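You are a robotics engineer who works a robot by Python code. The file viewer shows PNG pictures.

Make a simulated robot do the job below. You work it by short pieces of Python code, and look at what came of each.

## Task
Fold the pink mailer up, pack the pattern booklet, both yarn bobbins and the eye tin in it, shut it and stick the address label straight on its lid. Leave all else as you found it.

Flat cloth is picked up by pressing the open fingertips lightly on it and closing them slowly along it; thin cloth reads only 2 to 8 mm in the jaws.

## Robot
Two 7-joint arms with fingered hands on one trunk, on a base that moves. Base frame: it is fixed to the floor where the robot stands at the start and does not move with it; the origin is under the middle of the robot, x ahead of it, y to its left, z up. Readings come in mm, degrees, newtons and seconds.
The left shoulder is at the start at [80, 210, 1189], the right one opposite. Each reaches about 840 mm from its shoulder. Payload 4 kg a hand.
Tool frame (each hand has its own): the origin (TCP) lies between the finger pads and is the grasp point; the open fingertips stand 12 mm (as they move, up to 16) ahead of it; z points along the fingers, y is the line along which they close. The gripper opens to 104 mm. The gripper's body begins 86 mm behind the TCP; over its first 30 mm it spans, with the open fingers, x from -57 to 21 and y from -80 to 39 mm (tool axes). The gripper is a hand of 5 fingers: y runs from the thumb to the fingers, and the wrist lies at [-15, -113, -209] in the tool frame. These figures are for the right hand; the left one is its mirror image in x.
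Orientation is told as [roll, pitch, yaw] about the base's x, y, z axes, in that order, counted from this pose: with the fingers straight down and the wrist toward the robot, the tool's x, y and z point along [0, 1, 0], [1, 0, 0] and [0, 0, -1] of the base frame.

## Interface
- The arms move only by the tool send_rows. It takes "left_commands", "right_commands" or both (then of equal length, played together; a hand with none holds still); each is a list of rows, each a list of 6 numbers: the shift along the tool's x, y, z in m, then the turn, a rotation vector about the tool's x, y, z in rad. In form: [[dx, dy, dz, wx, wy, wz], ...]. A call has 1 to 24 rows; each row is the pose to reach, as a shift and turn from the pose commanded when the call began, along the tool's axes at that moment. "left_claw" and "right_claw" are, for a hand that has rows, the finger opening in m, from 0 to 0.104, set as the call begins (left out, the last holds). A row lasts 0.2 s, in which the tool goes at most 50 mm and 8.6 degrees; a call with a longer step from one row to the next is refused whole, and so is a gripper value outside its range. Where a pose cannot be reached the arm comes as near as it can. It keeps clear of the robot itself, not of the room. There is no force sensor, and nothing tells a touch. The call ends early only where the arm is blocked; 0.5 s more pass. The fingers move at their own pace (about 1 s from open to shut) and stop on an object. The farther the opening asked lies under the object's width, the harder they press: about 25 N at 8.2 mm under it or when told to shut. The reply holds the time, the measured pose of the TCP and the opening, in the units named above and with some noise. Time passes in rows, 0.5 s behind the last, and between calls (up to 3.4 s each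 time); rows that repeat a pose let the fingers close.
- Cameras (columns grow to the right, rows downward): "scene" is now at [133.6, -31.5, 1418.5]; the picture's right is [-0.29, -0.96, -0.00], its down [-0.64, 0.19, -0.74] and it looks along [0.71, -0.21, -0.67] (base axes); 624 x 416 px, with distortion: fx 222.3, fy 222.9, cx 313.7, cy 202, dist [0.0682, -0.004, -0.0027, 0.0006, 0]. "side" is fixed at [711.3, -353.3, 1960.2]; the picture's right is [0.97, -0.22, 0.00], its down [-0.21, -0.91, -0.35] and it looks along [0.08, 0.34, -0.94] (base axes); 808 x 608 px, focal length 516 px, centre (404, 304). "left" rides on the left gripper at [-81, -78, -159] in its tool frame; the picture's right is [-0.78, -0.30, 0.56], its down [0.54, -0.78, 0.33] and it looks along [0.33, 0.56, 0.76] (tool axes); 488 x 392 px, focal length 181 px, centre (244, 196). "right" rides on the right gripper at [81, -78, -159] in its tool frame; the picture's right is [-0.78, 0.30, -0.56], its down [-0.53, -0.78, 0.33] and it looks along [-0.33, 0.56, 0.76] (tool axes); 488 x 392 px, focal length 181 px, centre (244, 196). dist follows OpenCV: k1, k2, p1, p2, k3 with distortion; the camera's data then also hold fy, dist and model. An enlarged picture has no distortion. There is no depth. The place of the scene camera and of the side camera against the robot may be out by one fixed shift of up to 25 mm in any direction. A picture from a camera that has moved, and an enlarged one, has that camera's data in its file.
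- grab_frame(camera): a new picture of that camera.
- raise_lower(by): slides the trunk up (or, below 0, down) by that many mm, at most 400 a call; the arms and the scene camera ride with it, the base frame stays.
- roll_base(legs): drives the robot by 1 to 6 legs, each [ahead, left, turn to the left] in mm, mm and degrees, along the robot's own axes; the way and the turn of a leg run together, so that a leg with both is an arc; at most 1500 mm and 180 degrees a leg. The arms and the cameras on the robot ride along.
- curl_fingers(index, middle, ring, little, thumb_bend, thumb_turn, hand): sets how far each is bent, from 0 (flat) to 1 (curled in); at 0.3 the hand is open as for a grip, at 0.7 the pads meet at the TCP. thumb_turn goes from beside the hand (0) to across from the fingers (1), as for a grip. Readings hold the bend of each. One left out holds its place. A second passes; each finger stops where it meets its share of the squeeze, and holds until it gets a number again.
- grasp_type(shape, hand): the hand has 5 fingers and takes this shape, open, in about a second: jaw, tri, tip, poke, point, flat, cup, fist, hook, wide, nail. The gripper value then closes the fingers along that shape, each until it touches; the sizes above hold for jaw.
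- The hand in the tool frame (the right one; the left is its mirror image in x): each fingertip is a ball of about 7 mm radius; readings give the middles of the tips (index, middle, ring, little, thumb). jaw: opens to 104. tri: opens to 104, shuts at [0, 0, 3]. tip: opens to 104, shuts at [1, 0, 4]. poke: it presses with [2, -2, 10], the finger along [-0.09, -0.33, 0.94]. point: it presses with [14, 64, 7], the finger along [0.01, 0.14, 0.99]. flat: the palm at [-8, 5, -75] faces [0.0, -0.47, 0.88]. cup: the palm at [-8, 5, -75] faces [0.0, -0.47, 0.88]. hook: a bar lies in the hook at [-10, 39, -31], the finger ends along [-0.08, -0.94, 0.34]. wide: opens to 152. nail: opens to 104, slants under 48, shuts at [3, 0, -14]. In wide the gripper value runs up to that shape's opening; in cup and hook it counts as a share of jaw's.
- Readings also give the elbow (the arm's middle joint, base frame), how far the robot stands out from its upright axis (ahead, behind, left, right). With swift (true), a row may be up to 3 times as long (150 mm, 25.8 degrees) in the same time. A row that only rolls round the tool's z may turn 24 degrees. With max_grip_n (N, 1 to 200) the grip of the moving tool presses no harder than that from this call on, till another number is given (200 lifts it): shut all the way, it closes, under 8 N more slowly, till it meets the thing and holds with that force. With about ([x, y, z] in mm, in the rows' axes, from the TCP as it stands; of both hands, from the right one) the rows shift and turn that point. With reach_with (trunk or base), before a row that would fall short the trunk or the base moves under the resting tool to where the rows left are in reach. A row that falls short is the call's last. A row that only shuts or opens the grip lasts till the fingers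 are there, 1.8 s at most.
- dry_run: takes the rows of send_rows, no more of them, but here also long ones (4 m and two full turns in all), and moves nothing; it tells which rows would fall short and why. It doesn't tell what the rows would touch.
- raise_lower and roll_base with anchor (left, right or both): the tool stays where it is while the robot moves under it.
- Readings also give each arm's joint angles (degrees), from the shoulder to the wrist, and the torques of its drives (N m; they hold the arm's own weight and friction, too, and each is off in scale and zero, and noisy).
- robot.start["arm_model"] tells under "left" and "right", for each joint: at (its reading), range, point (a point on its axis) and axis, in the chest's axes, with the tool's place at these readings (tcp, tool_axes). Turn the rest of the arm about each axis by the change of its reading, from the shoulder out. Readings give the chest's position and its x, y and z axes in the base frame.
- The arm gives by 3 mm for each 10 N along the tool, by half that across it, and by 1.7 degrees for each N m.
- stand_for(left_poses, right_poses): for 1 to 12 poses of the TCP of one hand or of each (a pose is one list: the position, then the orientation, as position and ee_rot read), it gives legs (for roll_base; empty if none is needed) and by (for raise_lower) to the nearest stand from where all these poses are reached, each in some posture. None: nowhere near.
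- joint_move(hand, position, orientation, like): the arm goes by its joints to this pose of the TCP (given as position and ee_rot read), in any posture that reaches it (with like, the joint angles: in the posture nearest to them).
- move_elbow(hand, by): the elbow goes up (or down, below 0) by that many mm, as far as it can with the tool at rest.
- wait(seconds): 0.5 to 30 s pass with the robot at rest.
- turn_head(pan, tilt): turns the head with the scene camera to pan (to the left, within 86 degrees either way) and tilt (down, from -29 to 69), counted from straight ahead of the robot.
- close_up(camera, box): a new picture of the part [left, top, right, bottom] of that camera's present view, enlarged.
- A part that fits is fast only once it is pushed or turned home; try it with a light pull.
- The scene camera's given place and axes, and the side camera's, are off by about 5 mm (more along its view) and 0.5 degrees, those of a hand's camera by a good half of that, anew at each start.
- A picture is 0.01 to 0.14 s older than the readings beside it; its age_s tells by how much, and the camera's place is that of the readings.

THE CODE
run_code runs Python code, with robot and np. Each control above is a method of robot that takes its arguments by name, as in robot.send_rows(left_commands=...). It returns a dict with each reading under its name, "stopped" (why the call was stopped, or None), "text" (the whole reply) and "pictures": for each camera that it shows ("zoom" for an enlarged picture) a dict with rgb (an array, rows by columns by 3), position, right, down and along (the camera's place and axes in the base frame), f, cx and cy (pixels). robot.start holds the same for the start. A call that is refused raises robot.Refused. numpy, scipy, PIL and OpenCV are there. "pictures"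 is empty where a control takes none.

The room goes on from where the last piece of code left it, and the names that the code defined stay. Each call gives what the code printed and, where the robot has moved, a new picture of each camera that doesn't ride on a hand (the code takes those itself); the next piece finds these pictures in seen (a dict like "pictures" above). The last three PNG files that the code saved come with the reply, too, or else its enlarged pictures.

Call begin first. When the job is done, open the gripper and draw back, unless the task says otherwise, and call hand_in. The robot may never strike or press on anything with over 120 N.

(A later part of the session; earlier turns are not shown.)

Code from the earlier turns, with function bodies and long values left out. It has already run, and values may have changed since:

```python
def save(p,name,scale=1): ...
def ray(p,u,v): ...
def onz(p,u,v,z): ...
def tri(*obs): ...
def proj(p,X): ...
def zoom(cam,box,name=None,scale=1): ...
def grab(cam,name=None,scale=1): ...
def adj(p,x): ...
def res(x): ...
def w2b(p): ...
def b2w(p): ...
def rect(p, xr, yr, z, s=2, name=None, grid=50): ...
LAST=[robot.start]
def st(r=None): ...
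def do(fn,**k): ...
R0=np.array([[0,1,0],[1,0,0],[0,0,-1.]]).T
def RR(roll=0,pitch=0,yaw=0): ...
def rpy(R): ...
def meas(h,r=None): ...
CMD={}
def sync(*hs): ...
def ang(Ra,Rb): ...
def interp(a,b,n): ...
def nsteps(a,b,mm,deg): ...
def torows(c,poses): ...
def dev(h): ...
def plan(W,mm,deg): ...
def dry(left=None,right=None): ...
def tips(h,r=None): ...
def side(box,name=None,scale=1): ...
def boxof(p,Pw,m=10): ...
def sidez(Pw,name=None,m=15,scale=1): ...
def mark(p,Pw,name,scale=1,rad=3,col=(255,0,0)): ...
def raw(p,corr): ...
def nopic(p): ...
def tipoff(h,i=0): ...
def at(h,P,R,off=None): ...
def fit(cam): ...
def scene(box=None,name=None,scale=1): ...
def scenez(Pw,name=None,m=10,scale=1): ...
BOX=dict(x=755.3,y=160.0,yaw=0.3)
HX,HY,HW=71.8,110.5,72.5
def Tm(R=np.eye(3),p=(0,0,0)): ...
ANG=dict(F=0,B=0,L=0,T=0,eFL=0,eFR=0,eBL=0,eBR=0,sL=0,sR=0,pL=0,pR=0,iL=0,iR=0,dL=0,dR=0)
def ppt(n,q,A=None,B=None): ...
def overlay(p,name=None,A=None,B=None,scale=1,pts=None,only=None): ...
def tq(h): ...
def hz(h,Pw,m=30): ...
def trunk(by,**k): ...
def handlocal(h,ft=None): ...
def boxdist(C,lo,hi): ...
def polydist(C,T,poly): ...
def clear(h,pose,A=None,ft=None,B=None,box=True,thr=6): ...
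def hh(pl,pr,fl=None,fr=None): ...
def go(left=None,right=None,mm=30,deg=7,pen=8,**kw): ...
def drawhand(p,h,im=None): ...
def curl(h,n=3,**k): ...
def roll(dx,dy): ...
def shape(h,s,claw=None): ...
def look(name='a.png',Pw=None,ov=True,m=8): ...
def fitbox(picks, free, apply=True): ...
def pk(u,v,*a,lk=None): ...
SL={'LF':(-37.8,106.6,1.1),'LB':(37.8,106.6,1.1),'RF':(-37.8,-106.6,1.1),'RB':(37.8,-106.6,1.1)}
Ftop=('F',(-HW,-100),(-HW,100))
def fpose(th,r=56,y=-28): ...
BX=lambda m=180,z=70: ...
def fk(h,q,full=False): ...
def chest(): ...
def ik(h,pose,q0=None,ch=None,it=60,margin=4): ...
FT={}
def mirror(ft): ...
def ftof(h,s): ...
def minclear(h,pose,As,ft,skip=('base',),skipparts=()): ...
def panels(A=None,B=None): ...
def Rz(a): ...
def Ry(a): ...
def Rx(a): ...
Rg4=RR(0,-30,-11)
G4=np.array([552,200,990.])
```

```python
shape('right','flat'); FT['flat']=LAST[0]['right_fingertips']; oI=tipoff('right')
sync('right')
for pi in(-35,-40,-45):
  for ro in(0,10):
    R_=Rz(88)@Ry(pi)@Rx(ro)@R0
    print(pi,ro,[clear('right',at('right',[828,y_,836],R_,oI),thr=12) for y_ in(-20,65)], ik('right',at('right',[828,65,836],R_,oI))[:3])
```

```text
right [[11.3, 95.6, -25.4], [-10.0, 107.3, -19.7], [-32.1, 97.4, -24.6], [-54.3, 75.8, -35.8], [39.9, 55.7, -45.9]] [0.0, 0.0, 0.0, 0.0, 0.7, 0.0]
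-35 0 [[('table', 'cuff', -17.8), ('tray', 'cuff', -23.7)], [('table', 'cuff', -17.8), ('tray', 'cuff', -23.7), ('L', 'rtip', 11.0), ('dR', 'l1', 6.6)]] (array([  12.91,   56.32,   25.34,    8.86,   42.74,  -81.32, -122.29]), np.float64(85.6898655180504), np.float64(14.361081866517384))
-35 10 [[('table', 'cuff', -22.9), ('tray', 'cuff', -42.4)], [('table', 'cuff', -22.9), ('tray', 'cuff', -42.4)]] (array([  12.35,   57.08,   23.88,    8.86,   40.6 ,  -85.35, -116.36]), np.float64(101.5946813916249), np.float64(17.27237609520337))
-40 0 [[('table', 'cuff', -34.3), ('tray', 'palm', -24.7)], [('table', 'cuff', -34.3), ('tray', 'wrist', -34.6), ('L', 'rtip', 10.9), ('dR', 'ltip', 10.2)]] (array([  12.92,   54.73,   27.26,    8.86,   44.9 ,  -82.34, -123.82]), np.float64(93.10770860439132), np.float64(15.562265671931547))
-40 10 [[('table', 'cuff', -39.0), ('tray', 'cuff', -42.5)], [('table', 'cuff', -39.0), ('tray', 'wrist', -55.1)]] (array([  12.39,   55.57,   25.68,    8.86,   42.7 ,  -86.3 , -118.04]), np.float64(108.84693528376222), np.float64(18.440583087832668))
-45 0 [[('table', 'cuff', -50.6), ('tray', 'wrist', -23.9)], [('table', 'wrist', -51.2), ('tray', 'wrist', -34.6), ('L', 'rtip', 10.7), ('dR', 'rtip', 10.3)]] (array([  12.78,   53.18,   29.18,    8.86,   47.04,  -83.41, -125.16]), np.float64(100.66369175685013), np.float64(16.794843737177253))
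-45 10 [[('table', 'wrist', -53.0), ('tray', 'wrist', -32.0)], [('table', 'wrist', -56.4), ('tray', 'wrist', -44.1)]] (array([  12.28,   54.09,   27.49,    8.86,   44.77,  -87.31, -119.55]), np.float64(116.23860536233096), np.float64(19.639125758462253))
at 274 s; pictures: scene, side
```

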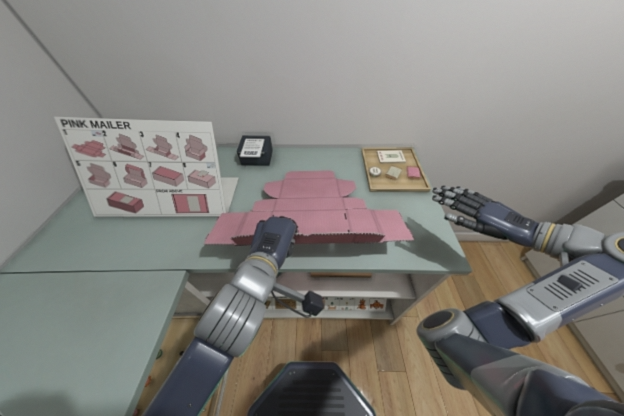

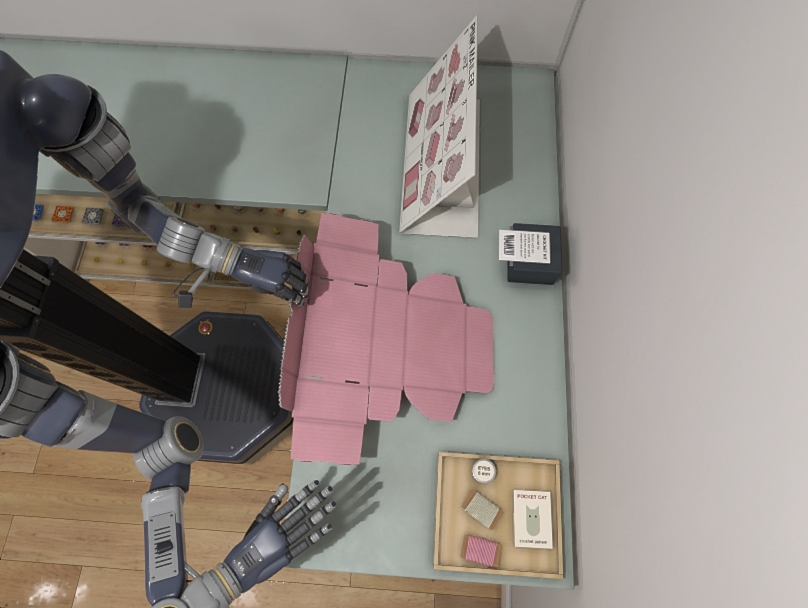

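```python
BF=dict(x=640,y=168,z=821.3,yaw=0,pitch=0,roll=0)
def lidpose(beta,lam=10,d=80,y=-125,B=None,pi=None,ya=80):
    A_=dict(ANG,B=beta,L=lam);P_=ppt('L',(d,y,-8.5),A_,B or BF)
    return at('right',P_,RR(0,-42 if pi is None else pi,ya),oI)
Rin=RR(0,-23,80)
rp=[at('right',[835,-25,838],Rin,oI),at('right',[845,40,838],Rin,oI)]+[lidpose(b_) for b_ in(28,50,75,100,124)]
print([clear('right',p_,thr=10) for p_ in rp[:2]])
lp=[CMD['left'],([565,200,866],RR(0,-5,-11)),([650,150,828],RR(0,0,-88)),([610,350,828],RR(0,0,-88))]
def chestat(x,y,hd,z): return np.array([x,y,z]),Rz(hd)
Q0={'right':[10,30,20,70,50,-90,-80],'left':[-10,30,0,80,20,-80,-30]}
def evalstand(ch,rp,lp):
    out=[]
    for h,ps in(('right',rp),('left',lp)):
        q=Q0[h];o=[]
        for p_ in ps:
            q,e,a_,el=ik(h,p_,q,ch);o.append((round(e),round(a_),int(q[3]),int(q[5]),int(el[2])))
        out.append(o)
    return out
for c in((200,100,25,1180),(220,60,25,1180),(220,120,30,1150),(240,100,20,1200),(230,80,30,1220)):
    print(c);[print('  ',o) for o in evalstand(chestat(*c),rp,lp)]
```

```text
[[('tray', 'ltip', -9.2)], [('tray', 'cuff', 6.5), ('dR', 'r2', -0.8)]]
(200, 100, 25, 1180)
   [(0, 0, 28, -101, 974), (0, 0, 36, -97, 957), (0, 0, 27, -102, 964), (0, 0, 52, -110, 934), (0, 0, 72, -110, 902), (12, 3, 86, -108, 885), (52, 8, 92, -108, 881)]
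   [(0, 0, 133, -71, 879), (0, 0, 113, -82, 881), (0, 0, 58, -90, 955), (0, 0, 65, -107, 940)]
(220, 60, 25, 1180)
   [(0, 0, 44, -103, 941), (0, 0, 48, -97, 932), (0, 0, 42, -101, 935), (0, 0, 62, -107, 915), (0, 0, 81, -110, 894), (0, 0, 94, -111, 881), (0, 0, 100, -111, 881)]
   [(0, 0, 139, -70, 881), (0, 0, 119, -82, 879), (0, 0, 65, -96, 939), (0, 0, 66, -110, 939)]
(220, 120, 30, 1150)
   [(0, 0, 40, -110, 928), (0, 0, 49, -106, 911), (0, 0, 42, -110, 914), (0, 0, 61, -110, 889), (12, 3, 79, -108, 871), (12, 3, 92, -108, 861), (66, 1, 94, -108, 855)]
   [(0, 0, 133, -81, 853), (0, 0, 114, -89, 856), (0, 0, 60, -91, 935), (0, 0, 69, -109, 915)]
(240, 100, 20, 1200)
   [(0, 0, 37, -102, 967), (0, 0, 43, -97, 954), (0, 0, 35, -102, 960), (0, 0, 58, -109, 936), (0, 0, 77, -110, 912), (12, 3, 90, -108, 901), (12, 3, 95, -108, 903)]
   [(0, 0, 141, -62, 913), (0, 0, 122, -77, 901), (0, 0, 74, -93, 937), (0, 0, 79, -110, 929)]
(230, 80, 30, 1220)
   [(0, 0, 36, -103, 981), (0, 0, 44, -98, 968), (0, 0, 35, -104, 974), (0, 0, 58, -110, 949), (0, 0, 76, -111, 927), (1, 0, 89, -111, 920), (0, 0, 93, -110, 926)]
   [(0, 0, 133, -57, 926), (0, 0, 112, -73, 919), (0, 0, 58, -87, 980), (0, 0, 61, -104, 972)]
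at 274 s; pictures: none, as the robot has not moved
```

```python
go(right=([700,-210,960],RR(0,-25,55)))
def rollto(X,Y,hd,anchor=None):
    b0=np.array(LAST[0]['robot x, y, heading']);p0=b2w([*b0[:2],0]);h0=b0[2]+17;d=Rz(-h0)@(np.array([X,Y,0])-p0);t=hd-h0
    # an arc leg: the way runs with the turn
    if abs(t)>1e-3:
        a=np.radians(t);V=np.array([[np.sin(a),-(1-np.cos(a))],[1-np.cos(a),np.sin(a)]])/a;d2=np.linalg.solve(V,d[:2])
    else: d2=d[:2]
    r=do('roll_base',legs=[[float(d2[0]),float(d2[1]),float(t)]],**({'anchor':anchor} if anchor else {}));b1=np.array(r['robot x, y, heading']);p1=b2w([*b1[:2],0]);Rd=Rz(b1[2]-b0[2])
    for h in CMD:
        if anchor not in(h,'both'): CMD[h]=(p1+Rd@(CMD[h][0]-p0),Rd@CMD[h][1])
    print('base',p1,b1[2]+17,r['stopped'],[np.round(dev(h)[0],1) for h in CMD]);return r
rollto(225,80,28,'both'); st()
do('turn_head',pan=-22,tilt=50)
a,b=look('a.png')
```

```text
right at [ 698.1 -210.2  961.1] rpy [ -0.1 -24.7  55.1] dev [-1.9 -0.2  1.1] [-0.3  0.1  0.1] grip 0.1 q [  31   48   20   56   48 -107  -86]
base [224.73  83.76   0.  ] 28.3 None [array([ 6.2,  3.5, -0.5]), array([-0.1, -0.9,  2. ])]
left W [558.2 203.5 989.5] rot [-0.8, -30.4, -27.6] grip 0.0 q [-35.3, -12.6, -7.2, 131.5, -4.3, -51.6, 3.1]
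right W [ 699.9 -210.9  962. ] rot [-0.3, -24.9, 38.6] grip 0.1 q [94.0, 25.5, -12.7, 90.3, 75.5, -115.7, -74.3]
base [239.4, 14.4, 11.3] W [224.73  83.76] chest z 1238.3 stopped None t 279.6
at 281 s; pictures: scene, side, a.png
```

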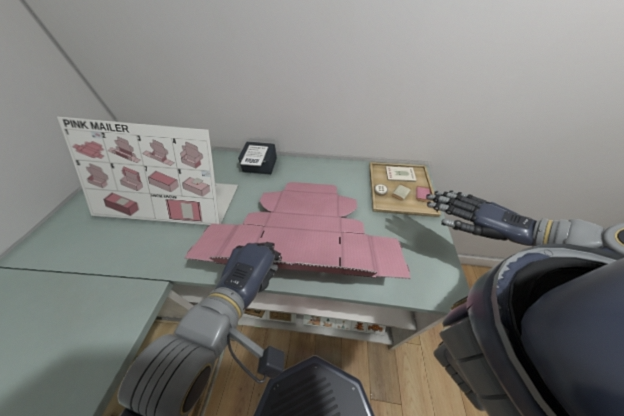

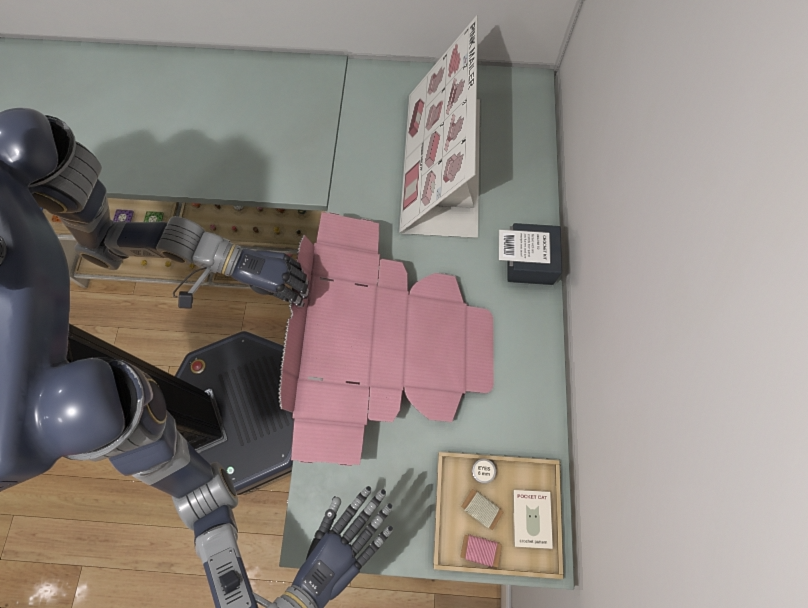

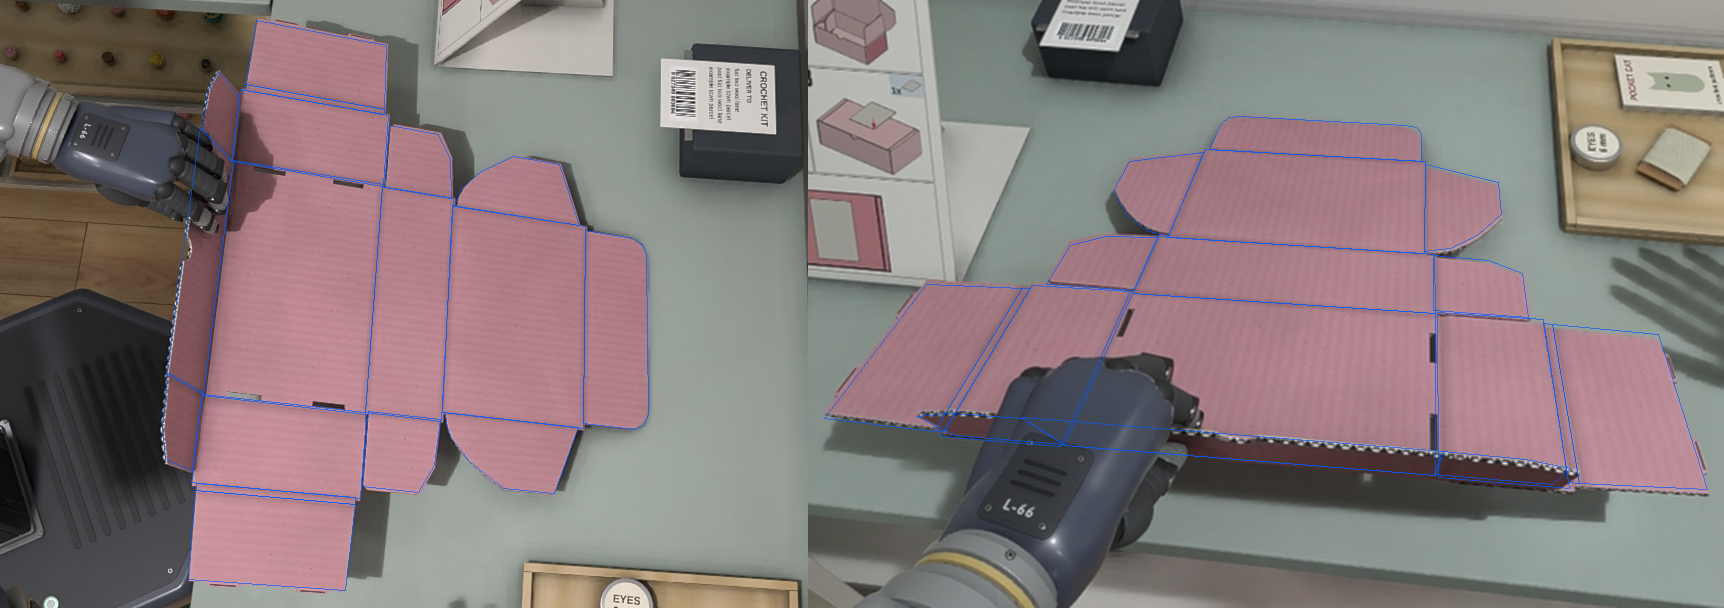

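```python
sync('right')
Rin=RR(0,-23,82)
path=[at('right',[790,-70,900],RR(0,-23,75),oI),at('right',[812,-30,852],Rin,oI),at('right',[815,5,838],Rin,oI),at('right',[820,48,836],Rin,oI)]
for p_ in plan({'right':path},15,4)['right']: 
    c=clear('right',p_,thr=6)
    if c: print(np.round(p_[0]+p_[1]@oI),c)
dry(right=path)
```

```text
[812. -30. 852.] [('tray', 'ltip', 4.8)]
[813. -18. 847.] [('tray', 'ltip', 0.6)]
[814.  -7. 843.] [('tray', 'l2', -1.1)]
[815.   5. 838.] [('tray', 'l2', -1.4)]
[817.  19. 837.] [('tray', 'l1', 1.4)]
[818.  34. 837.] [('tray', 'l1', 4.6)]
[820.  48. 836.] [('dR', 'l2', 3.9)]
every row is in reach
right fingertips at the last pose, as now bent (base frame): [[798.0, -193.0, 836.0], [823.0, -192.0, 835.0], [838.0, -210.0, 836.0], [849.0, -242.0, 838.0], [753.0, -222.0, 839.0]]
at 281 s; pictures: scene, side
```

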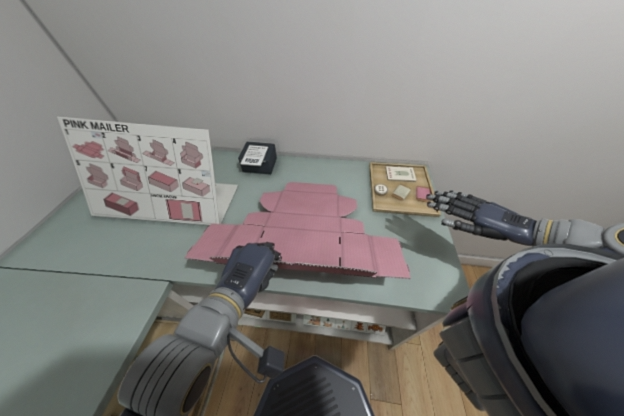

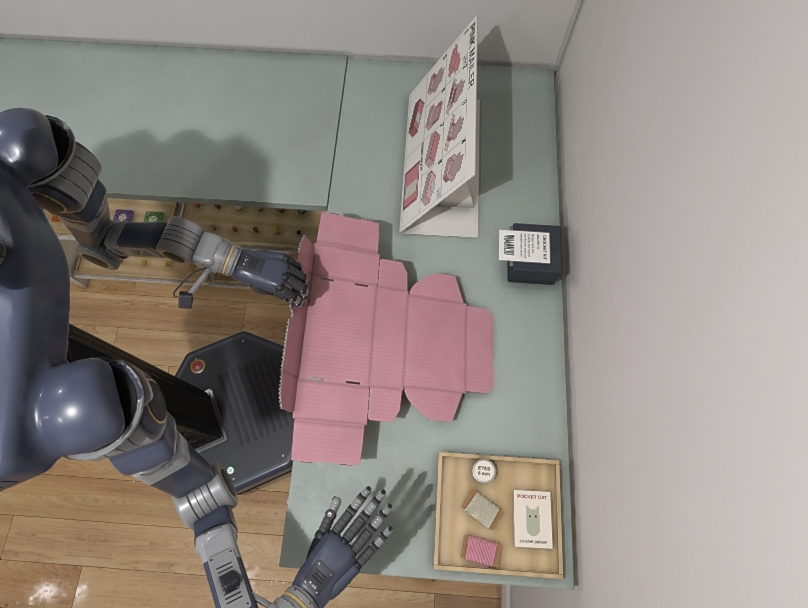

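```python
path=[at('right',[780,-70,900],RR(0,-23,75),oI),at('right',[792,-30,852],Rin,oI),at('right',[795,5,840],Rin,oI),at('right',[802,45,839],Rin,oI)]
for p_ in plan({'right':path},15,4)['right']: 
    c=clear('right',p_,thr=6)
    if c: print(np.round(p_[0]+p_[1]@oI),c)
go(right=path,mm=12,deg=4)
look('a.png',np.array([[700,-120,820],[980,-120,820],[700,150,900],[980,150,900]]))
go(right=[at('right',[815,48,850],RR(0,-24,83),oI),at('right',[835,48,880],RR(0,-33,85),oI),at('right',[840,48,905],RR(0,-40,86),oI)],mm=6,deg=2)
look('b.png',np.array([[600,-120,820],[1000,-120,820],[600,250,950],[1000,250,950]]),ov=False)
```

```text
[793. -18. 848.] [('tray', 'ltip', 2.7)]
[794.  -7. 844.] [('tray', 'l2', 3.1)]
[795.   5. 840.] [('tray', 'l2', 4.1)]
right at [801.7 -33.1 777.2] rpy [ -0.1 -23.2  81.9] dev [-0.6  0.7 -1.1] [ 0.2 -0.1 -0.1] grip 0.1 q [  63   30  -26   51   72  -89 -103]
right at [847.6 -10.3 823.3] rpy [  0.3 -40.   85.6] dev [ 0.3 -0.8 -0.8] [ 0.   0.2 -0.2] grip 0.1 q [  53   44  -19   24   87  -96 -115]
at 291 s; pictures: scene, side, a.png, b.png
```

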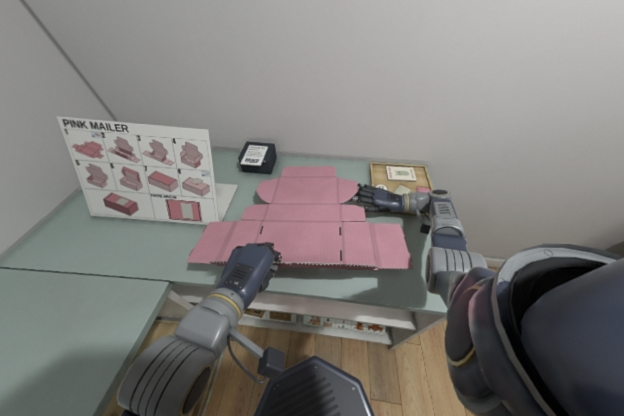

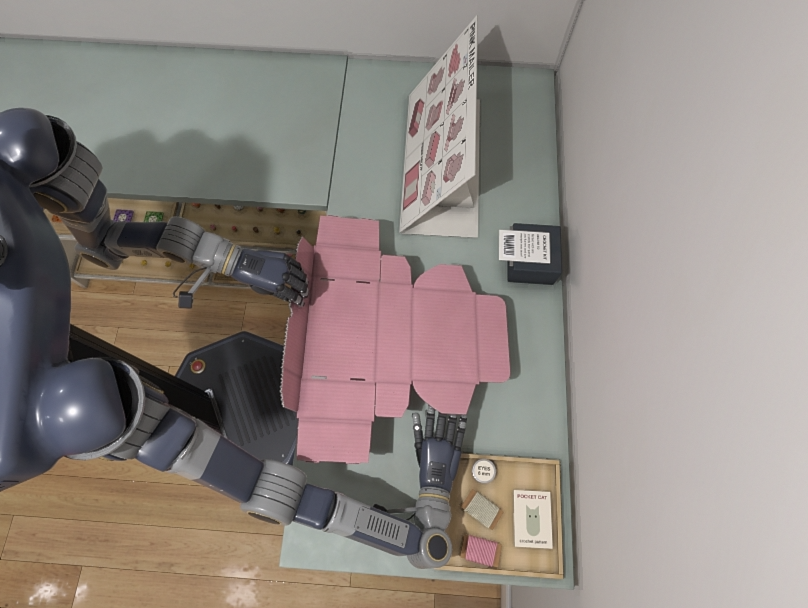

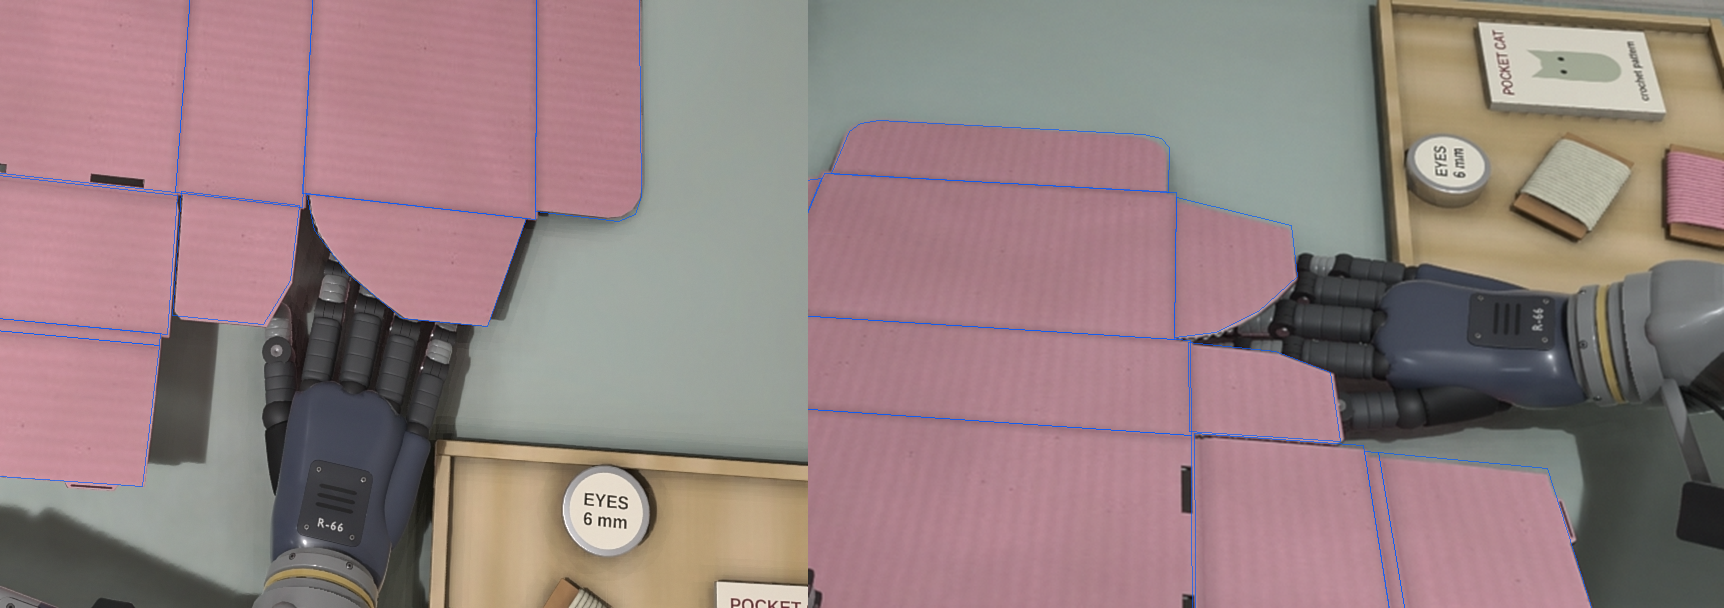

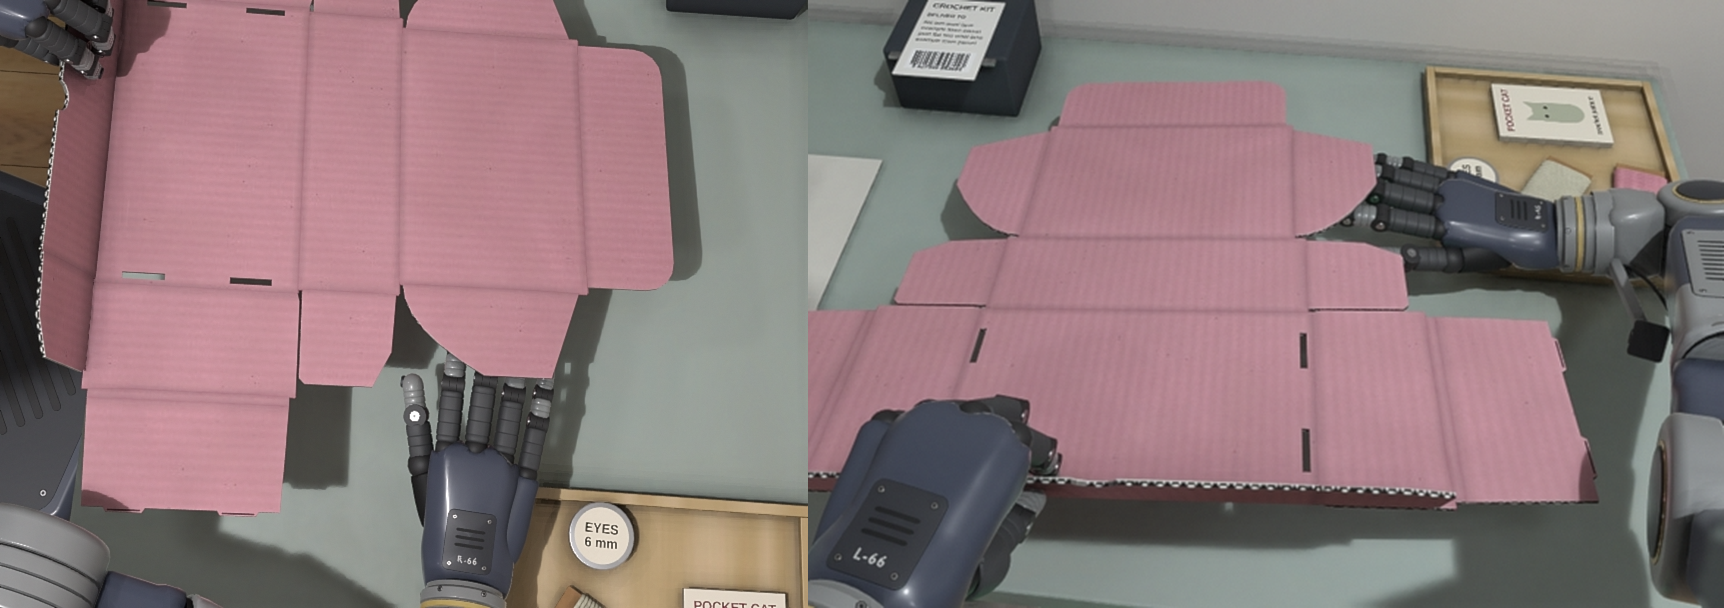

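```python
curl('right',thumb_bend=1.0); curl('right',thumb_turn=0.85); FT['flatT']=LAST[0]['right_fingertips']
go(right=at('right',[845,78,908],RR(0,-40,86),oI),mm=6)
# front edge down: pinch 45 mm above the table
go(left=[([555,196,940],RR(0,-24,-11)),([560,190,895],RR(0,-18,-11))],mm=6,deg=2)
look('b.png',np.array([[540,-120,820],[1000,-120,820],[540,440,950],[1000,440,950]]),ov=False)
```

```text
right [[11.3, 95.6, -25.4], [-10.6, 104.0, -17.1], [-33.1, 96.3, -23.8], [-54.3, 75.8, -35.8], [40.1, 43.7, -53.9]] [0.0, 0.02, 0.0, 0.0, 0.96, 0.0]
right [[11.3, 95.6, -25.4], [-10.6, 104.0, -17.1], [-33.1, 96.3, -23.8], [-54.3, 75.8, -35.8], [40.4, 42.8, -46.9]] [0.0, 0.02, 0.0, 0.0, 1.0, 0.05]
right at [851.6  20.2 825.4] rpy [  0.1 -39.9  85.6] dev [-0.7 -0.3 -1.7] [-0.1  0.1 -0.3] grip 50.5 q [  50   42  -18   28   88  -93 -112]
left at [566.8 191.7 893.6] rpy [ -0.6 -18.4 -10.8] dev [ 6.8  1.7 -1.4] [-0.6 -0.3  0. ] grip 0.0 q [-35 -10  -9 118  -6 -52   6]
at 300 s; pictures: scene, side, b.png
```

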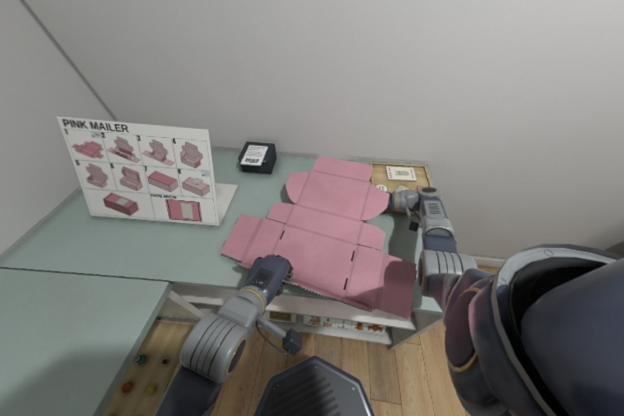

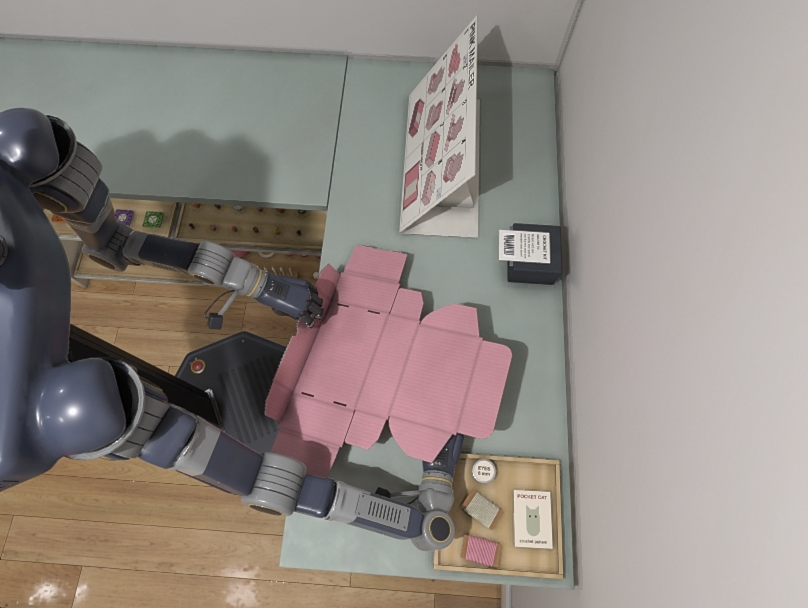

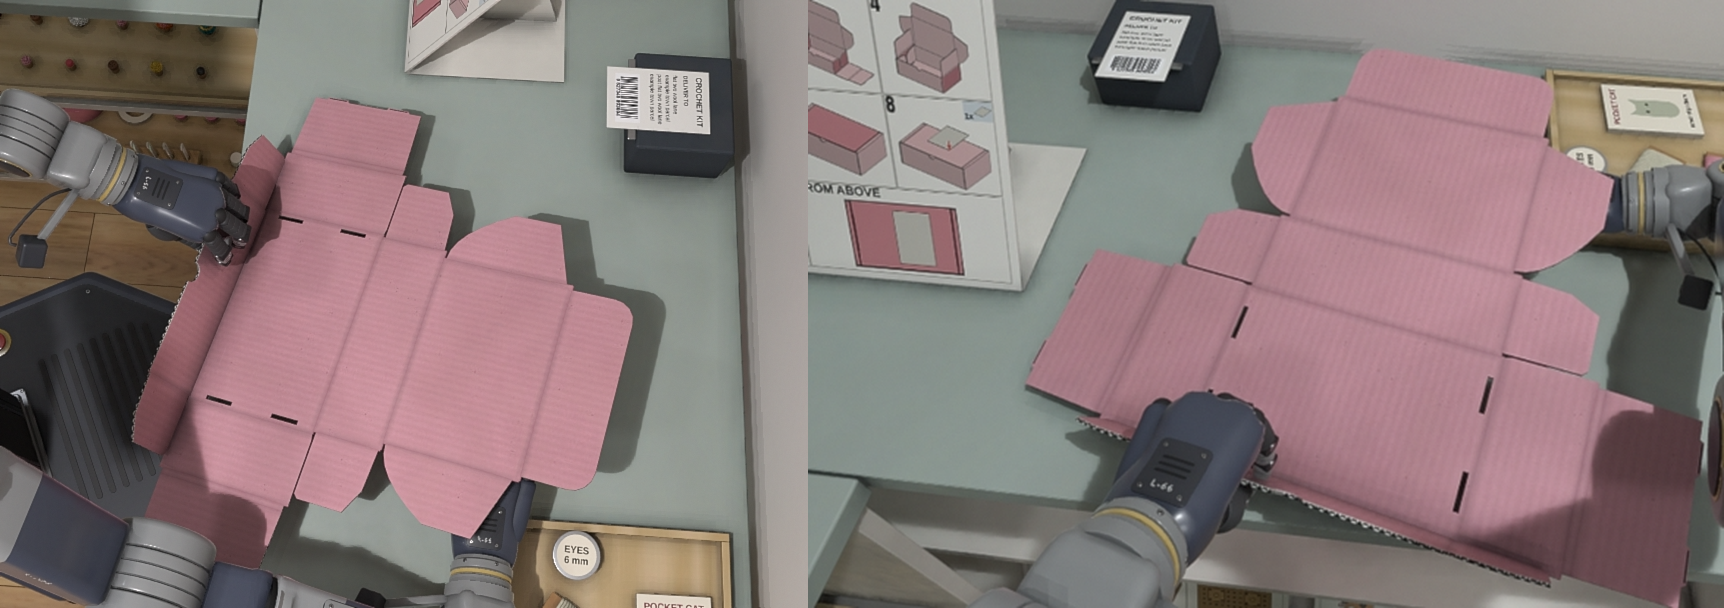

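```python
BOX.update(x=630,y=130,z=880,yaw=-18,pitch=-10,roll=-8)
fitbox([pk(219,400,'base',SL['RF']),pk(284,419,'base',SL['RB']),pk(290,219,'base',SL['LF']),pk(353,234,'base',SL['LB']),pk(1461,492,'base',SL['RF']),pk(1486,394,'base',SL['RB']),pk(1240,321,'base',SL['LB']),
 pk(1350,522,*Ftop),pk(168,335,*Ftop),pk(133,441,'eFR',(-54,-67)),pk(472,536,'dR',(111,-63.5)),pk(1612,176,'dR',(111,-63.5)),pk(560,225,'dL',(111,63.5)),pk(1272,108,'dL',(111,63.5)),pk(1450,57,'T',(67,-50),(67,50)),pk(614,400,'T',(67,-50),(67,50)),pk(420,116,'iL',(66,72)),pk(1100,250,'iL',(66,72)),pk(1027,385,'iL',(-66,72)),pk(318,99,'iL',(-66,72))],['x','y','z','yaw','pitch','roll','F','B','L'])
for n,q in(('iL',(-66,72,0)),('base',(-HX,HY,0)),('base',(-HX,-HY,0)),('iR',(-66,-72,0)),('T',(67,0,0))): print(n,ppt(n,q))
print(tips('left'),tips('right'),clear('right',meas('right')))
a,b=look('a.png')
```

```text
{'x': 640.9, 'y': 133.2, 'z': 867.6, 'yaw': -12.6, 'pitch': -13.8, 'roll': -3.6, 'F': 78.3, 'B': -3.9, 'L': 5.6} res mm [ 0.4  0.7  0.4 -0.5  1.   1.9 -0.2 -0.5 -1.4 -1.2 -0.9 -0.4 -0.3  0.7 -1.8  3.   0.4 -0.2 -0.3  1.2  1.6  2.   0.7 -1.  -2.1 -0.9  0.5  0.6  0.6
  1.2 -1.5 -0.4  1.4 -0.5 -2.   1.1]
iL [639.87 403.93 835.86]
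base [598.57 255.67 843.82]
base [547.19  41.14 857.23]
iR [ 516.89 -109.58  867.95]
T [973.4   58.84 952.29]
[[568.41 184.13 891.3 ]
 [572.32 201.43 893.3 ]
 [574.66 219.12 894.45]
 [572.91 234.13 904.91]
 [557.34 194.18 886.86]] [[844.07  78.53 904.88]
 [867.38  87.11 905.6 ]
 [889.05  75.25 905.74]
 [908.44  50.32 901.74]
 [814.29  22.74 888.38]] [('L', 'itip', 3.3)]
at 300 s; pictures: a.png
```

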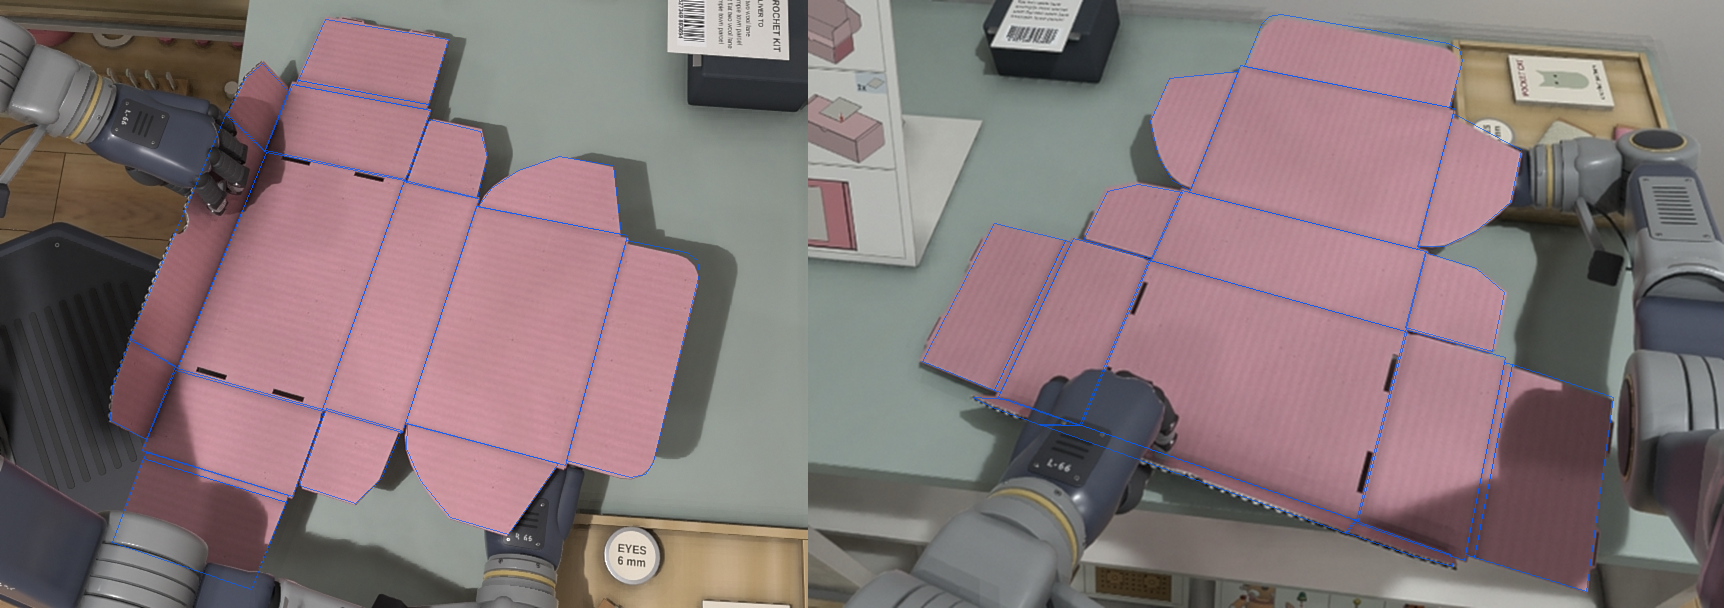

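```python
go(left=([560,195,893],RR(0,-18,2)),right=at('right',[850,115,905],RR(0,-40,86),oI),mm=5,deg=1.5)
go(left=([556,195,868],RR(0,-20,2)),mm=5,deg=1.5)
BOX.update(x=648,y=160,z=842,yaw=0,pitch=-17,roll=0)
a,b=look('a.png')
```

```text
left at [568.2 198.  893.7] rpy [ -0.9 -18.    2.1] dev [8.2 3.  0.7] [-0.9 -0.  -0.2] grip 0.0 q [-36  -9 -16 116 -26 -58  29]
right at [856.7  57.4 822.9] rpy [  0.3 -39.8  85.5] dev [-0.6 -0.1 -1.2] [-0.2  0.2 -0.3] grip 50.7 q [  45   41  -17   29   88  -89 -111]
left at [562.6 195.6 866.6] rpy [ -0.8 -20.3   2.5] dev [ 6.6  0.6 -1.4] [-0.7 -0.3  0.2] grip 0.0 q [-36 -13 -16 113 -32 -49  34]
at 304 s; pictures: scene, side, a.png
```

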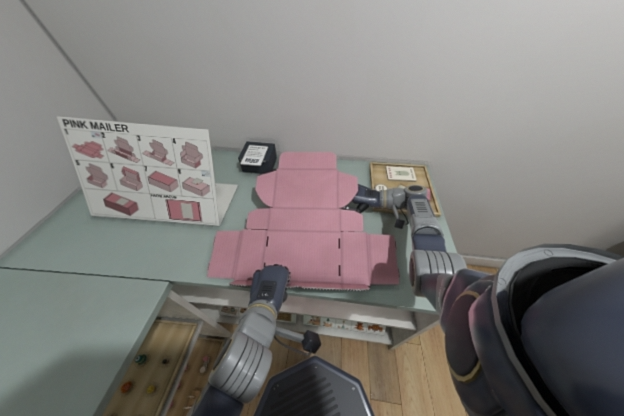

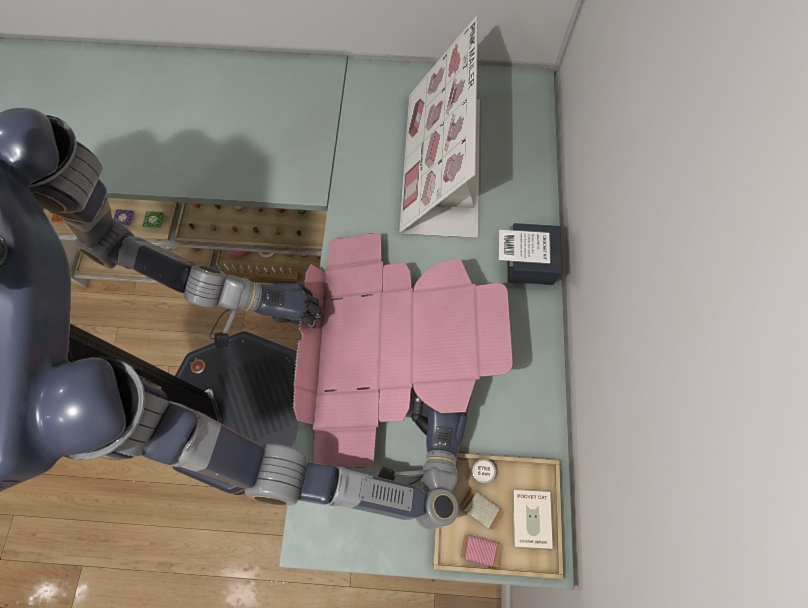

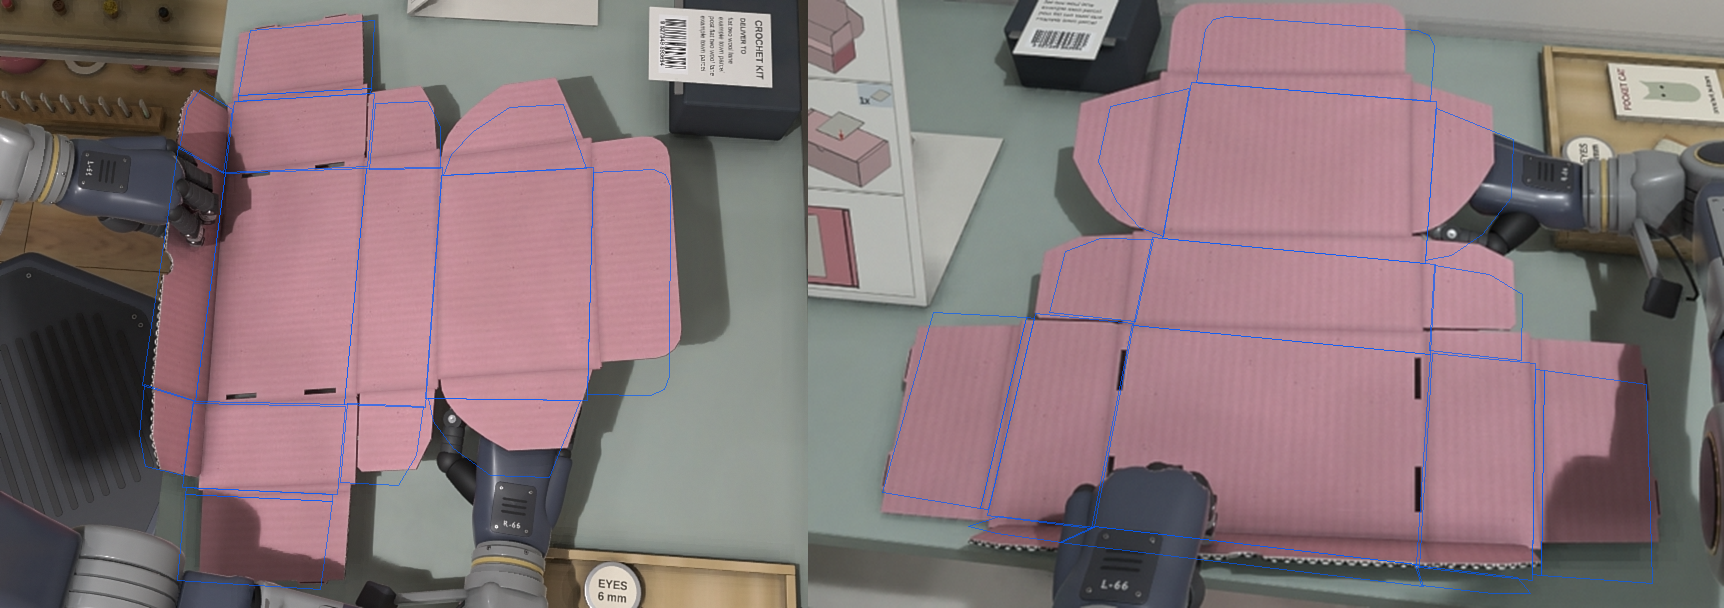

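```python
go(left=([556,195,865],RR(0,-20,-1.5)),mm=5,deg=1.5)
go(left=[CMD['left']]*3,left_claw=0.05,quiet=True)
p_,R_=CMD['left']; go(left=[(p_-R_[:,2]*70,R_),([560,260,1000],RR(0,-5,-30))],mm=15)
sync('left')
BOX.update(x=650,y=163,z=842,yaw=1,pitch=-17,roll=0)
a,b=look('a.png')
```

```text
left at [563.5 198.  864.1] rpy [ -0.8 -20.2  -0.9] dev [ 7.5  3.  -0.9] [-0.8 -0.2  0.3] grip 0.0 q [-36 -14 -14 113 -26 -46  28]
left at [565.6 263.8 999.1] rpy [ -0.5  -5.7 -30.1] dev [ 5.6  3.8 -0.9] [-0.8 -0.4 -0.1] grip 49.7 q [ -21   21    3  120   26 -104  -25]
at 310 s; pictures: scene, side, a.png
```

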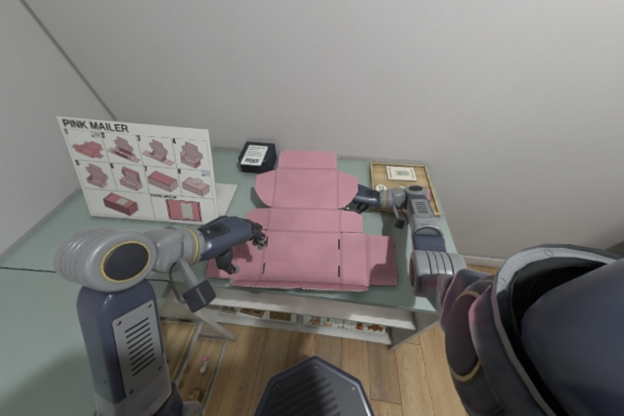

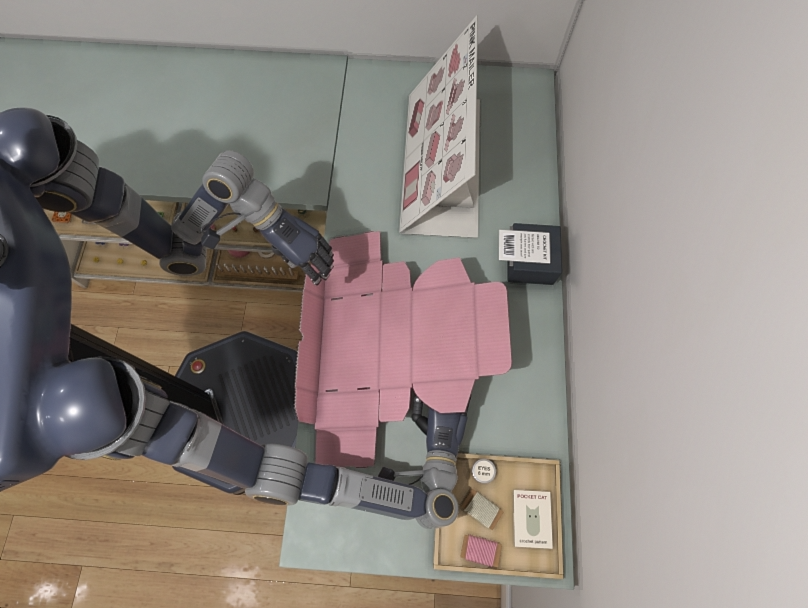

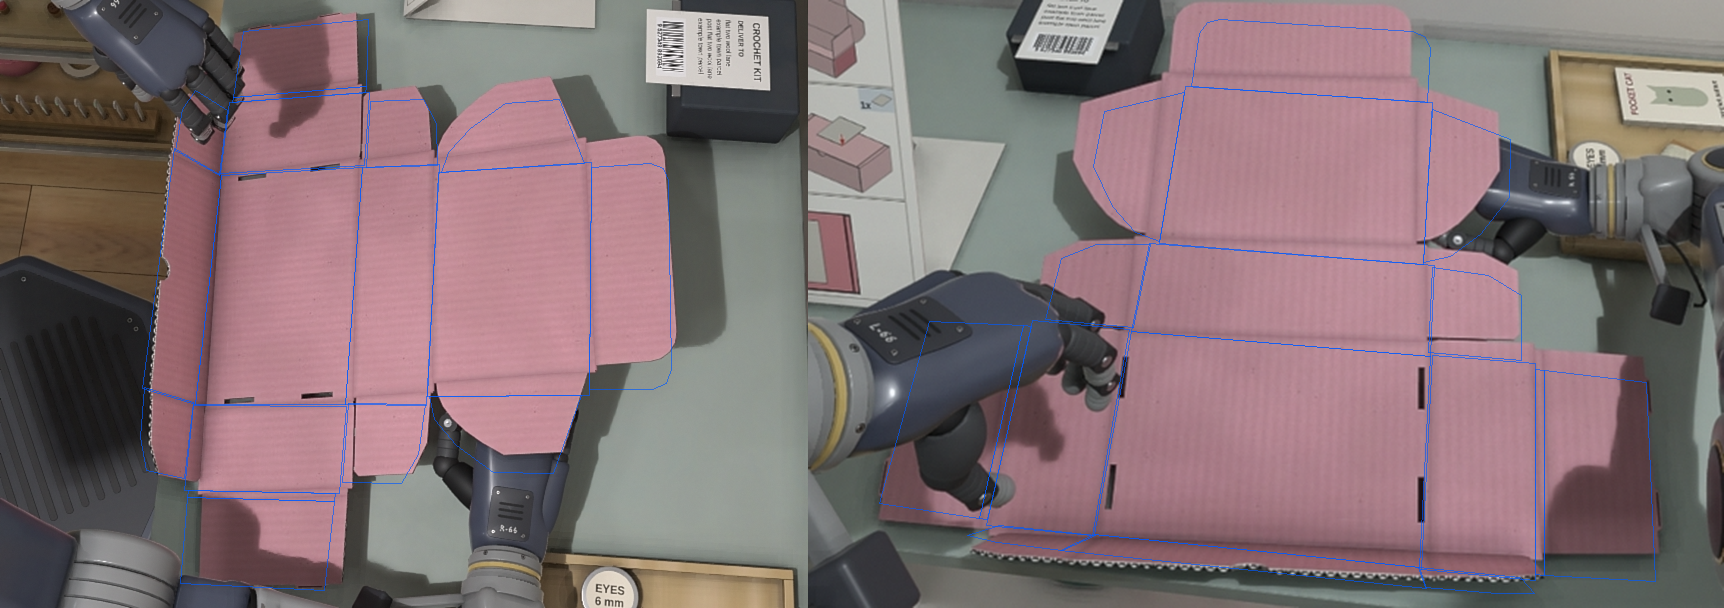

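```python
fitbox([pk(239,400,'base',SL['RF']),pk(317,396,'base',SL['RB']),pk(252,178,'base',SL['LF']),pk(325,168,'base',SL['LB']),pk(1421,499,'base',SL['RF']),pk(1421,388,'base',SL['RB']),pk(1111,486,'base',SL['LF']),
 pk(1350,572,*Ftop),pk(157,335,*Ftop),pk(565,452,'dR',(111,-63.5)),pk(1497,111,'dR',(111,-63.5)),pk(552,78,'dL',(111,63.5)),pk(1081,102,'dL',(111,63.5)),pk(1300,3,'T',(67,-50),(67,50)),pk(670,250,'T',(67,-50),(67,50)),pk(879,520,'iL',(-66,72)),pk(1657,555,'iR',(-66,-72)),pk(1643,355,'iR',(66,-72))],['x','y','z','yaw','pitch','roll','F','B','L'])
print(ppt('base',(-HX,HY,0)),ppt('base',(-HX,-HY,0)),clear('right',meas('right')))
T=panels()['L'][0];print((tips('right')-T[:3,3])@T[:3,:3])
```

```text
{'x': 653.0, 'y': 163.5, 'z': 846.5, 'yaw': 4.1, 'pitch': -20.4, 'roll': -0.9, 'F': 79.8, 'B': -0.6, 'L': 1.4} res mm [ 0.   1.  -0.3 -0.3 -0.3 -0.1 -0.5  0.2 -1.  -0.5 -0.6 -0.6 -0.1 -0.7 -0.6  0.9 -1.4  0.4  0.2  1.4 -1.7 -1.2  0.1  0.9  0.  -0.7  1.5 -1.7  0.4
 -1.6 -0.5  0.7]
[578.52 268.89 819.88] [593.24  48.4  823.01] [('L', 'i1', 4.7), ('dR', 'palm', -0.8)]
[[  55.08  -61.18  -15.44]
 [  77.58  -54.16  -23.28]
 [  96.99  -67.41  -30.92]
 [ 111.88  -93.49  -41.5 ]
 [  17.93 -113.76  -18.41]]
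at 310 s; pictures: none, as the robot has not moved
```

```python
Rl=RR(0,0,-84)
go(left=[([640,170,960],Rl)],left_claw=0.104,max_grip_n=200); sync('left')
print(clear('left',([650,152,875],Rl),thr=15))
dry(left=[([655,152,822],Rl)])
go(left=[([648,152,880],Rl)],right=at('right',[850,100,903],RR(0,-40,88),oI),mm=15)
go(left=[([652,152,850],Rl)],mm=4);print(tq('left'),tq('right'))
go(left=[([657,152,822],Rl)],mm=4,pen=12);print(tq('left'),tq('right'),tips('left')[:,2])
BOX.update(x=657,y=163.5,z=821.3,pitch=0,roll=0);ANG.update(B=38,L=5)
a,b=look('a.png')
```

```text
left at [639.6 169.4 957.9] rpy [ -0.1   0.1 -84. ] dev [-0.4 -0.6 -2.1] [0.1 0.1 0. ] grip 97.8 q [ -27   43   -6   76   42 -106  -63]
[('base', 'rtip', 8.6)]
every row is in reach
left fingertips at the last pose, as now bent (base frame): [[655.0, -102.0, 821.0], [673.0, -107.0, 820.0], [687.0, -109.0, 824.0], [704.0, -110.0, 843.0], [683.0, 13.0, 823.0]]
left at [648.9 150.8 880.9] rpy [  0.    0.1 -83.7] dev [ 0.9 -1.2  0.9] [0.1 0.  0.3] grip 97.8 q [-28  38  -7  68  41 -95 -70]
right at [860.4  40.5 821.6] rpy [ -0.1 -40.2  88.1] dev [ 1.1 -2.2 -0.5] [ 0.2 -0.1  0. ] grip 50.2 q [  45   46  -17   20   88  -92 -116]
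left at [653.9 151.8 854.4] rpy [  0.2  -0.5 -83.6] dev [ 1.9 -0.2  4.4] [-0.5 -0.3  0.4] grip 97.7 q [-28  37  -7  64  41 -90 -73]
[-0.55 10.38 -0.34  3.85  0.32 -0.07 -0.11] [ 0.09 18.72  1.96  5.78  2.31 -0.54  0.19]
left at [658.2 151.4 831.8] rpy [  0.3  -1.7 -83.9] dev [ 1.2 -0.6  9.8] [-1.7 -0.5  0.1] grip 97.3 q [-28  37  -7  59  42 -87 -77]
[ 0.06  7.85 -1.78  1.4  -1.66  0.57 -0.16] [-0.27 17.52  1.41  5.    1.61 -0.9   0.08] [831.07 829.28 833.29 852.6  829.22]
at 319 s; pictures: scene, side, a.png
```

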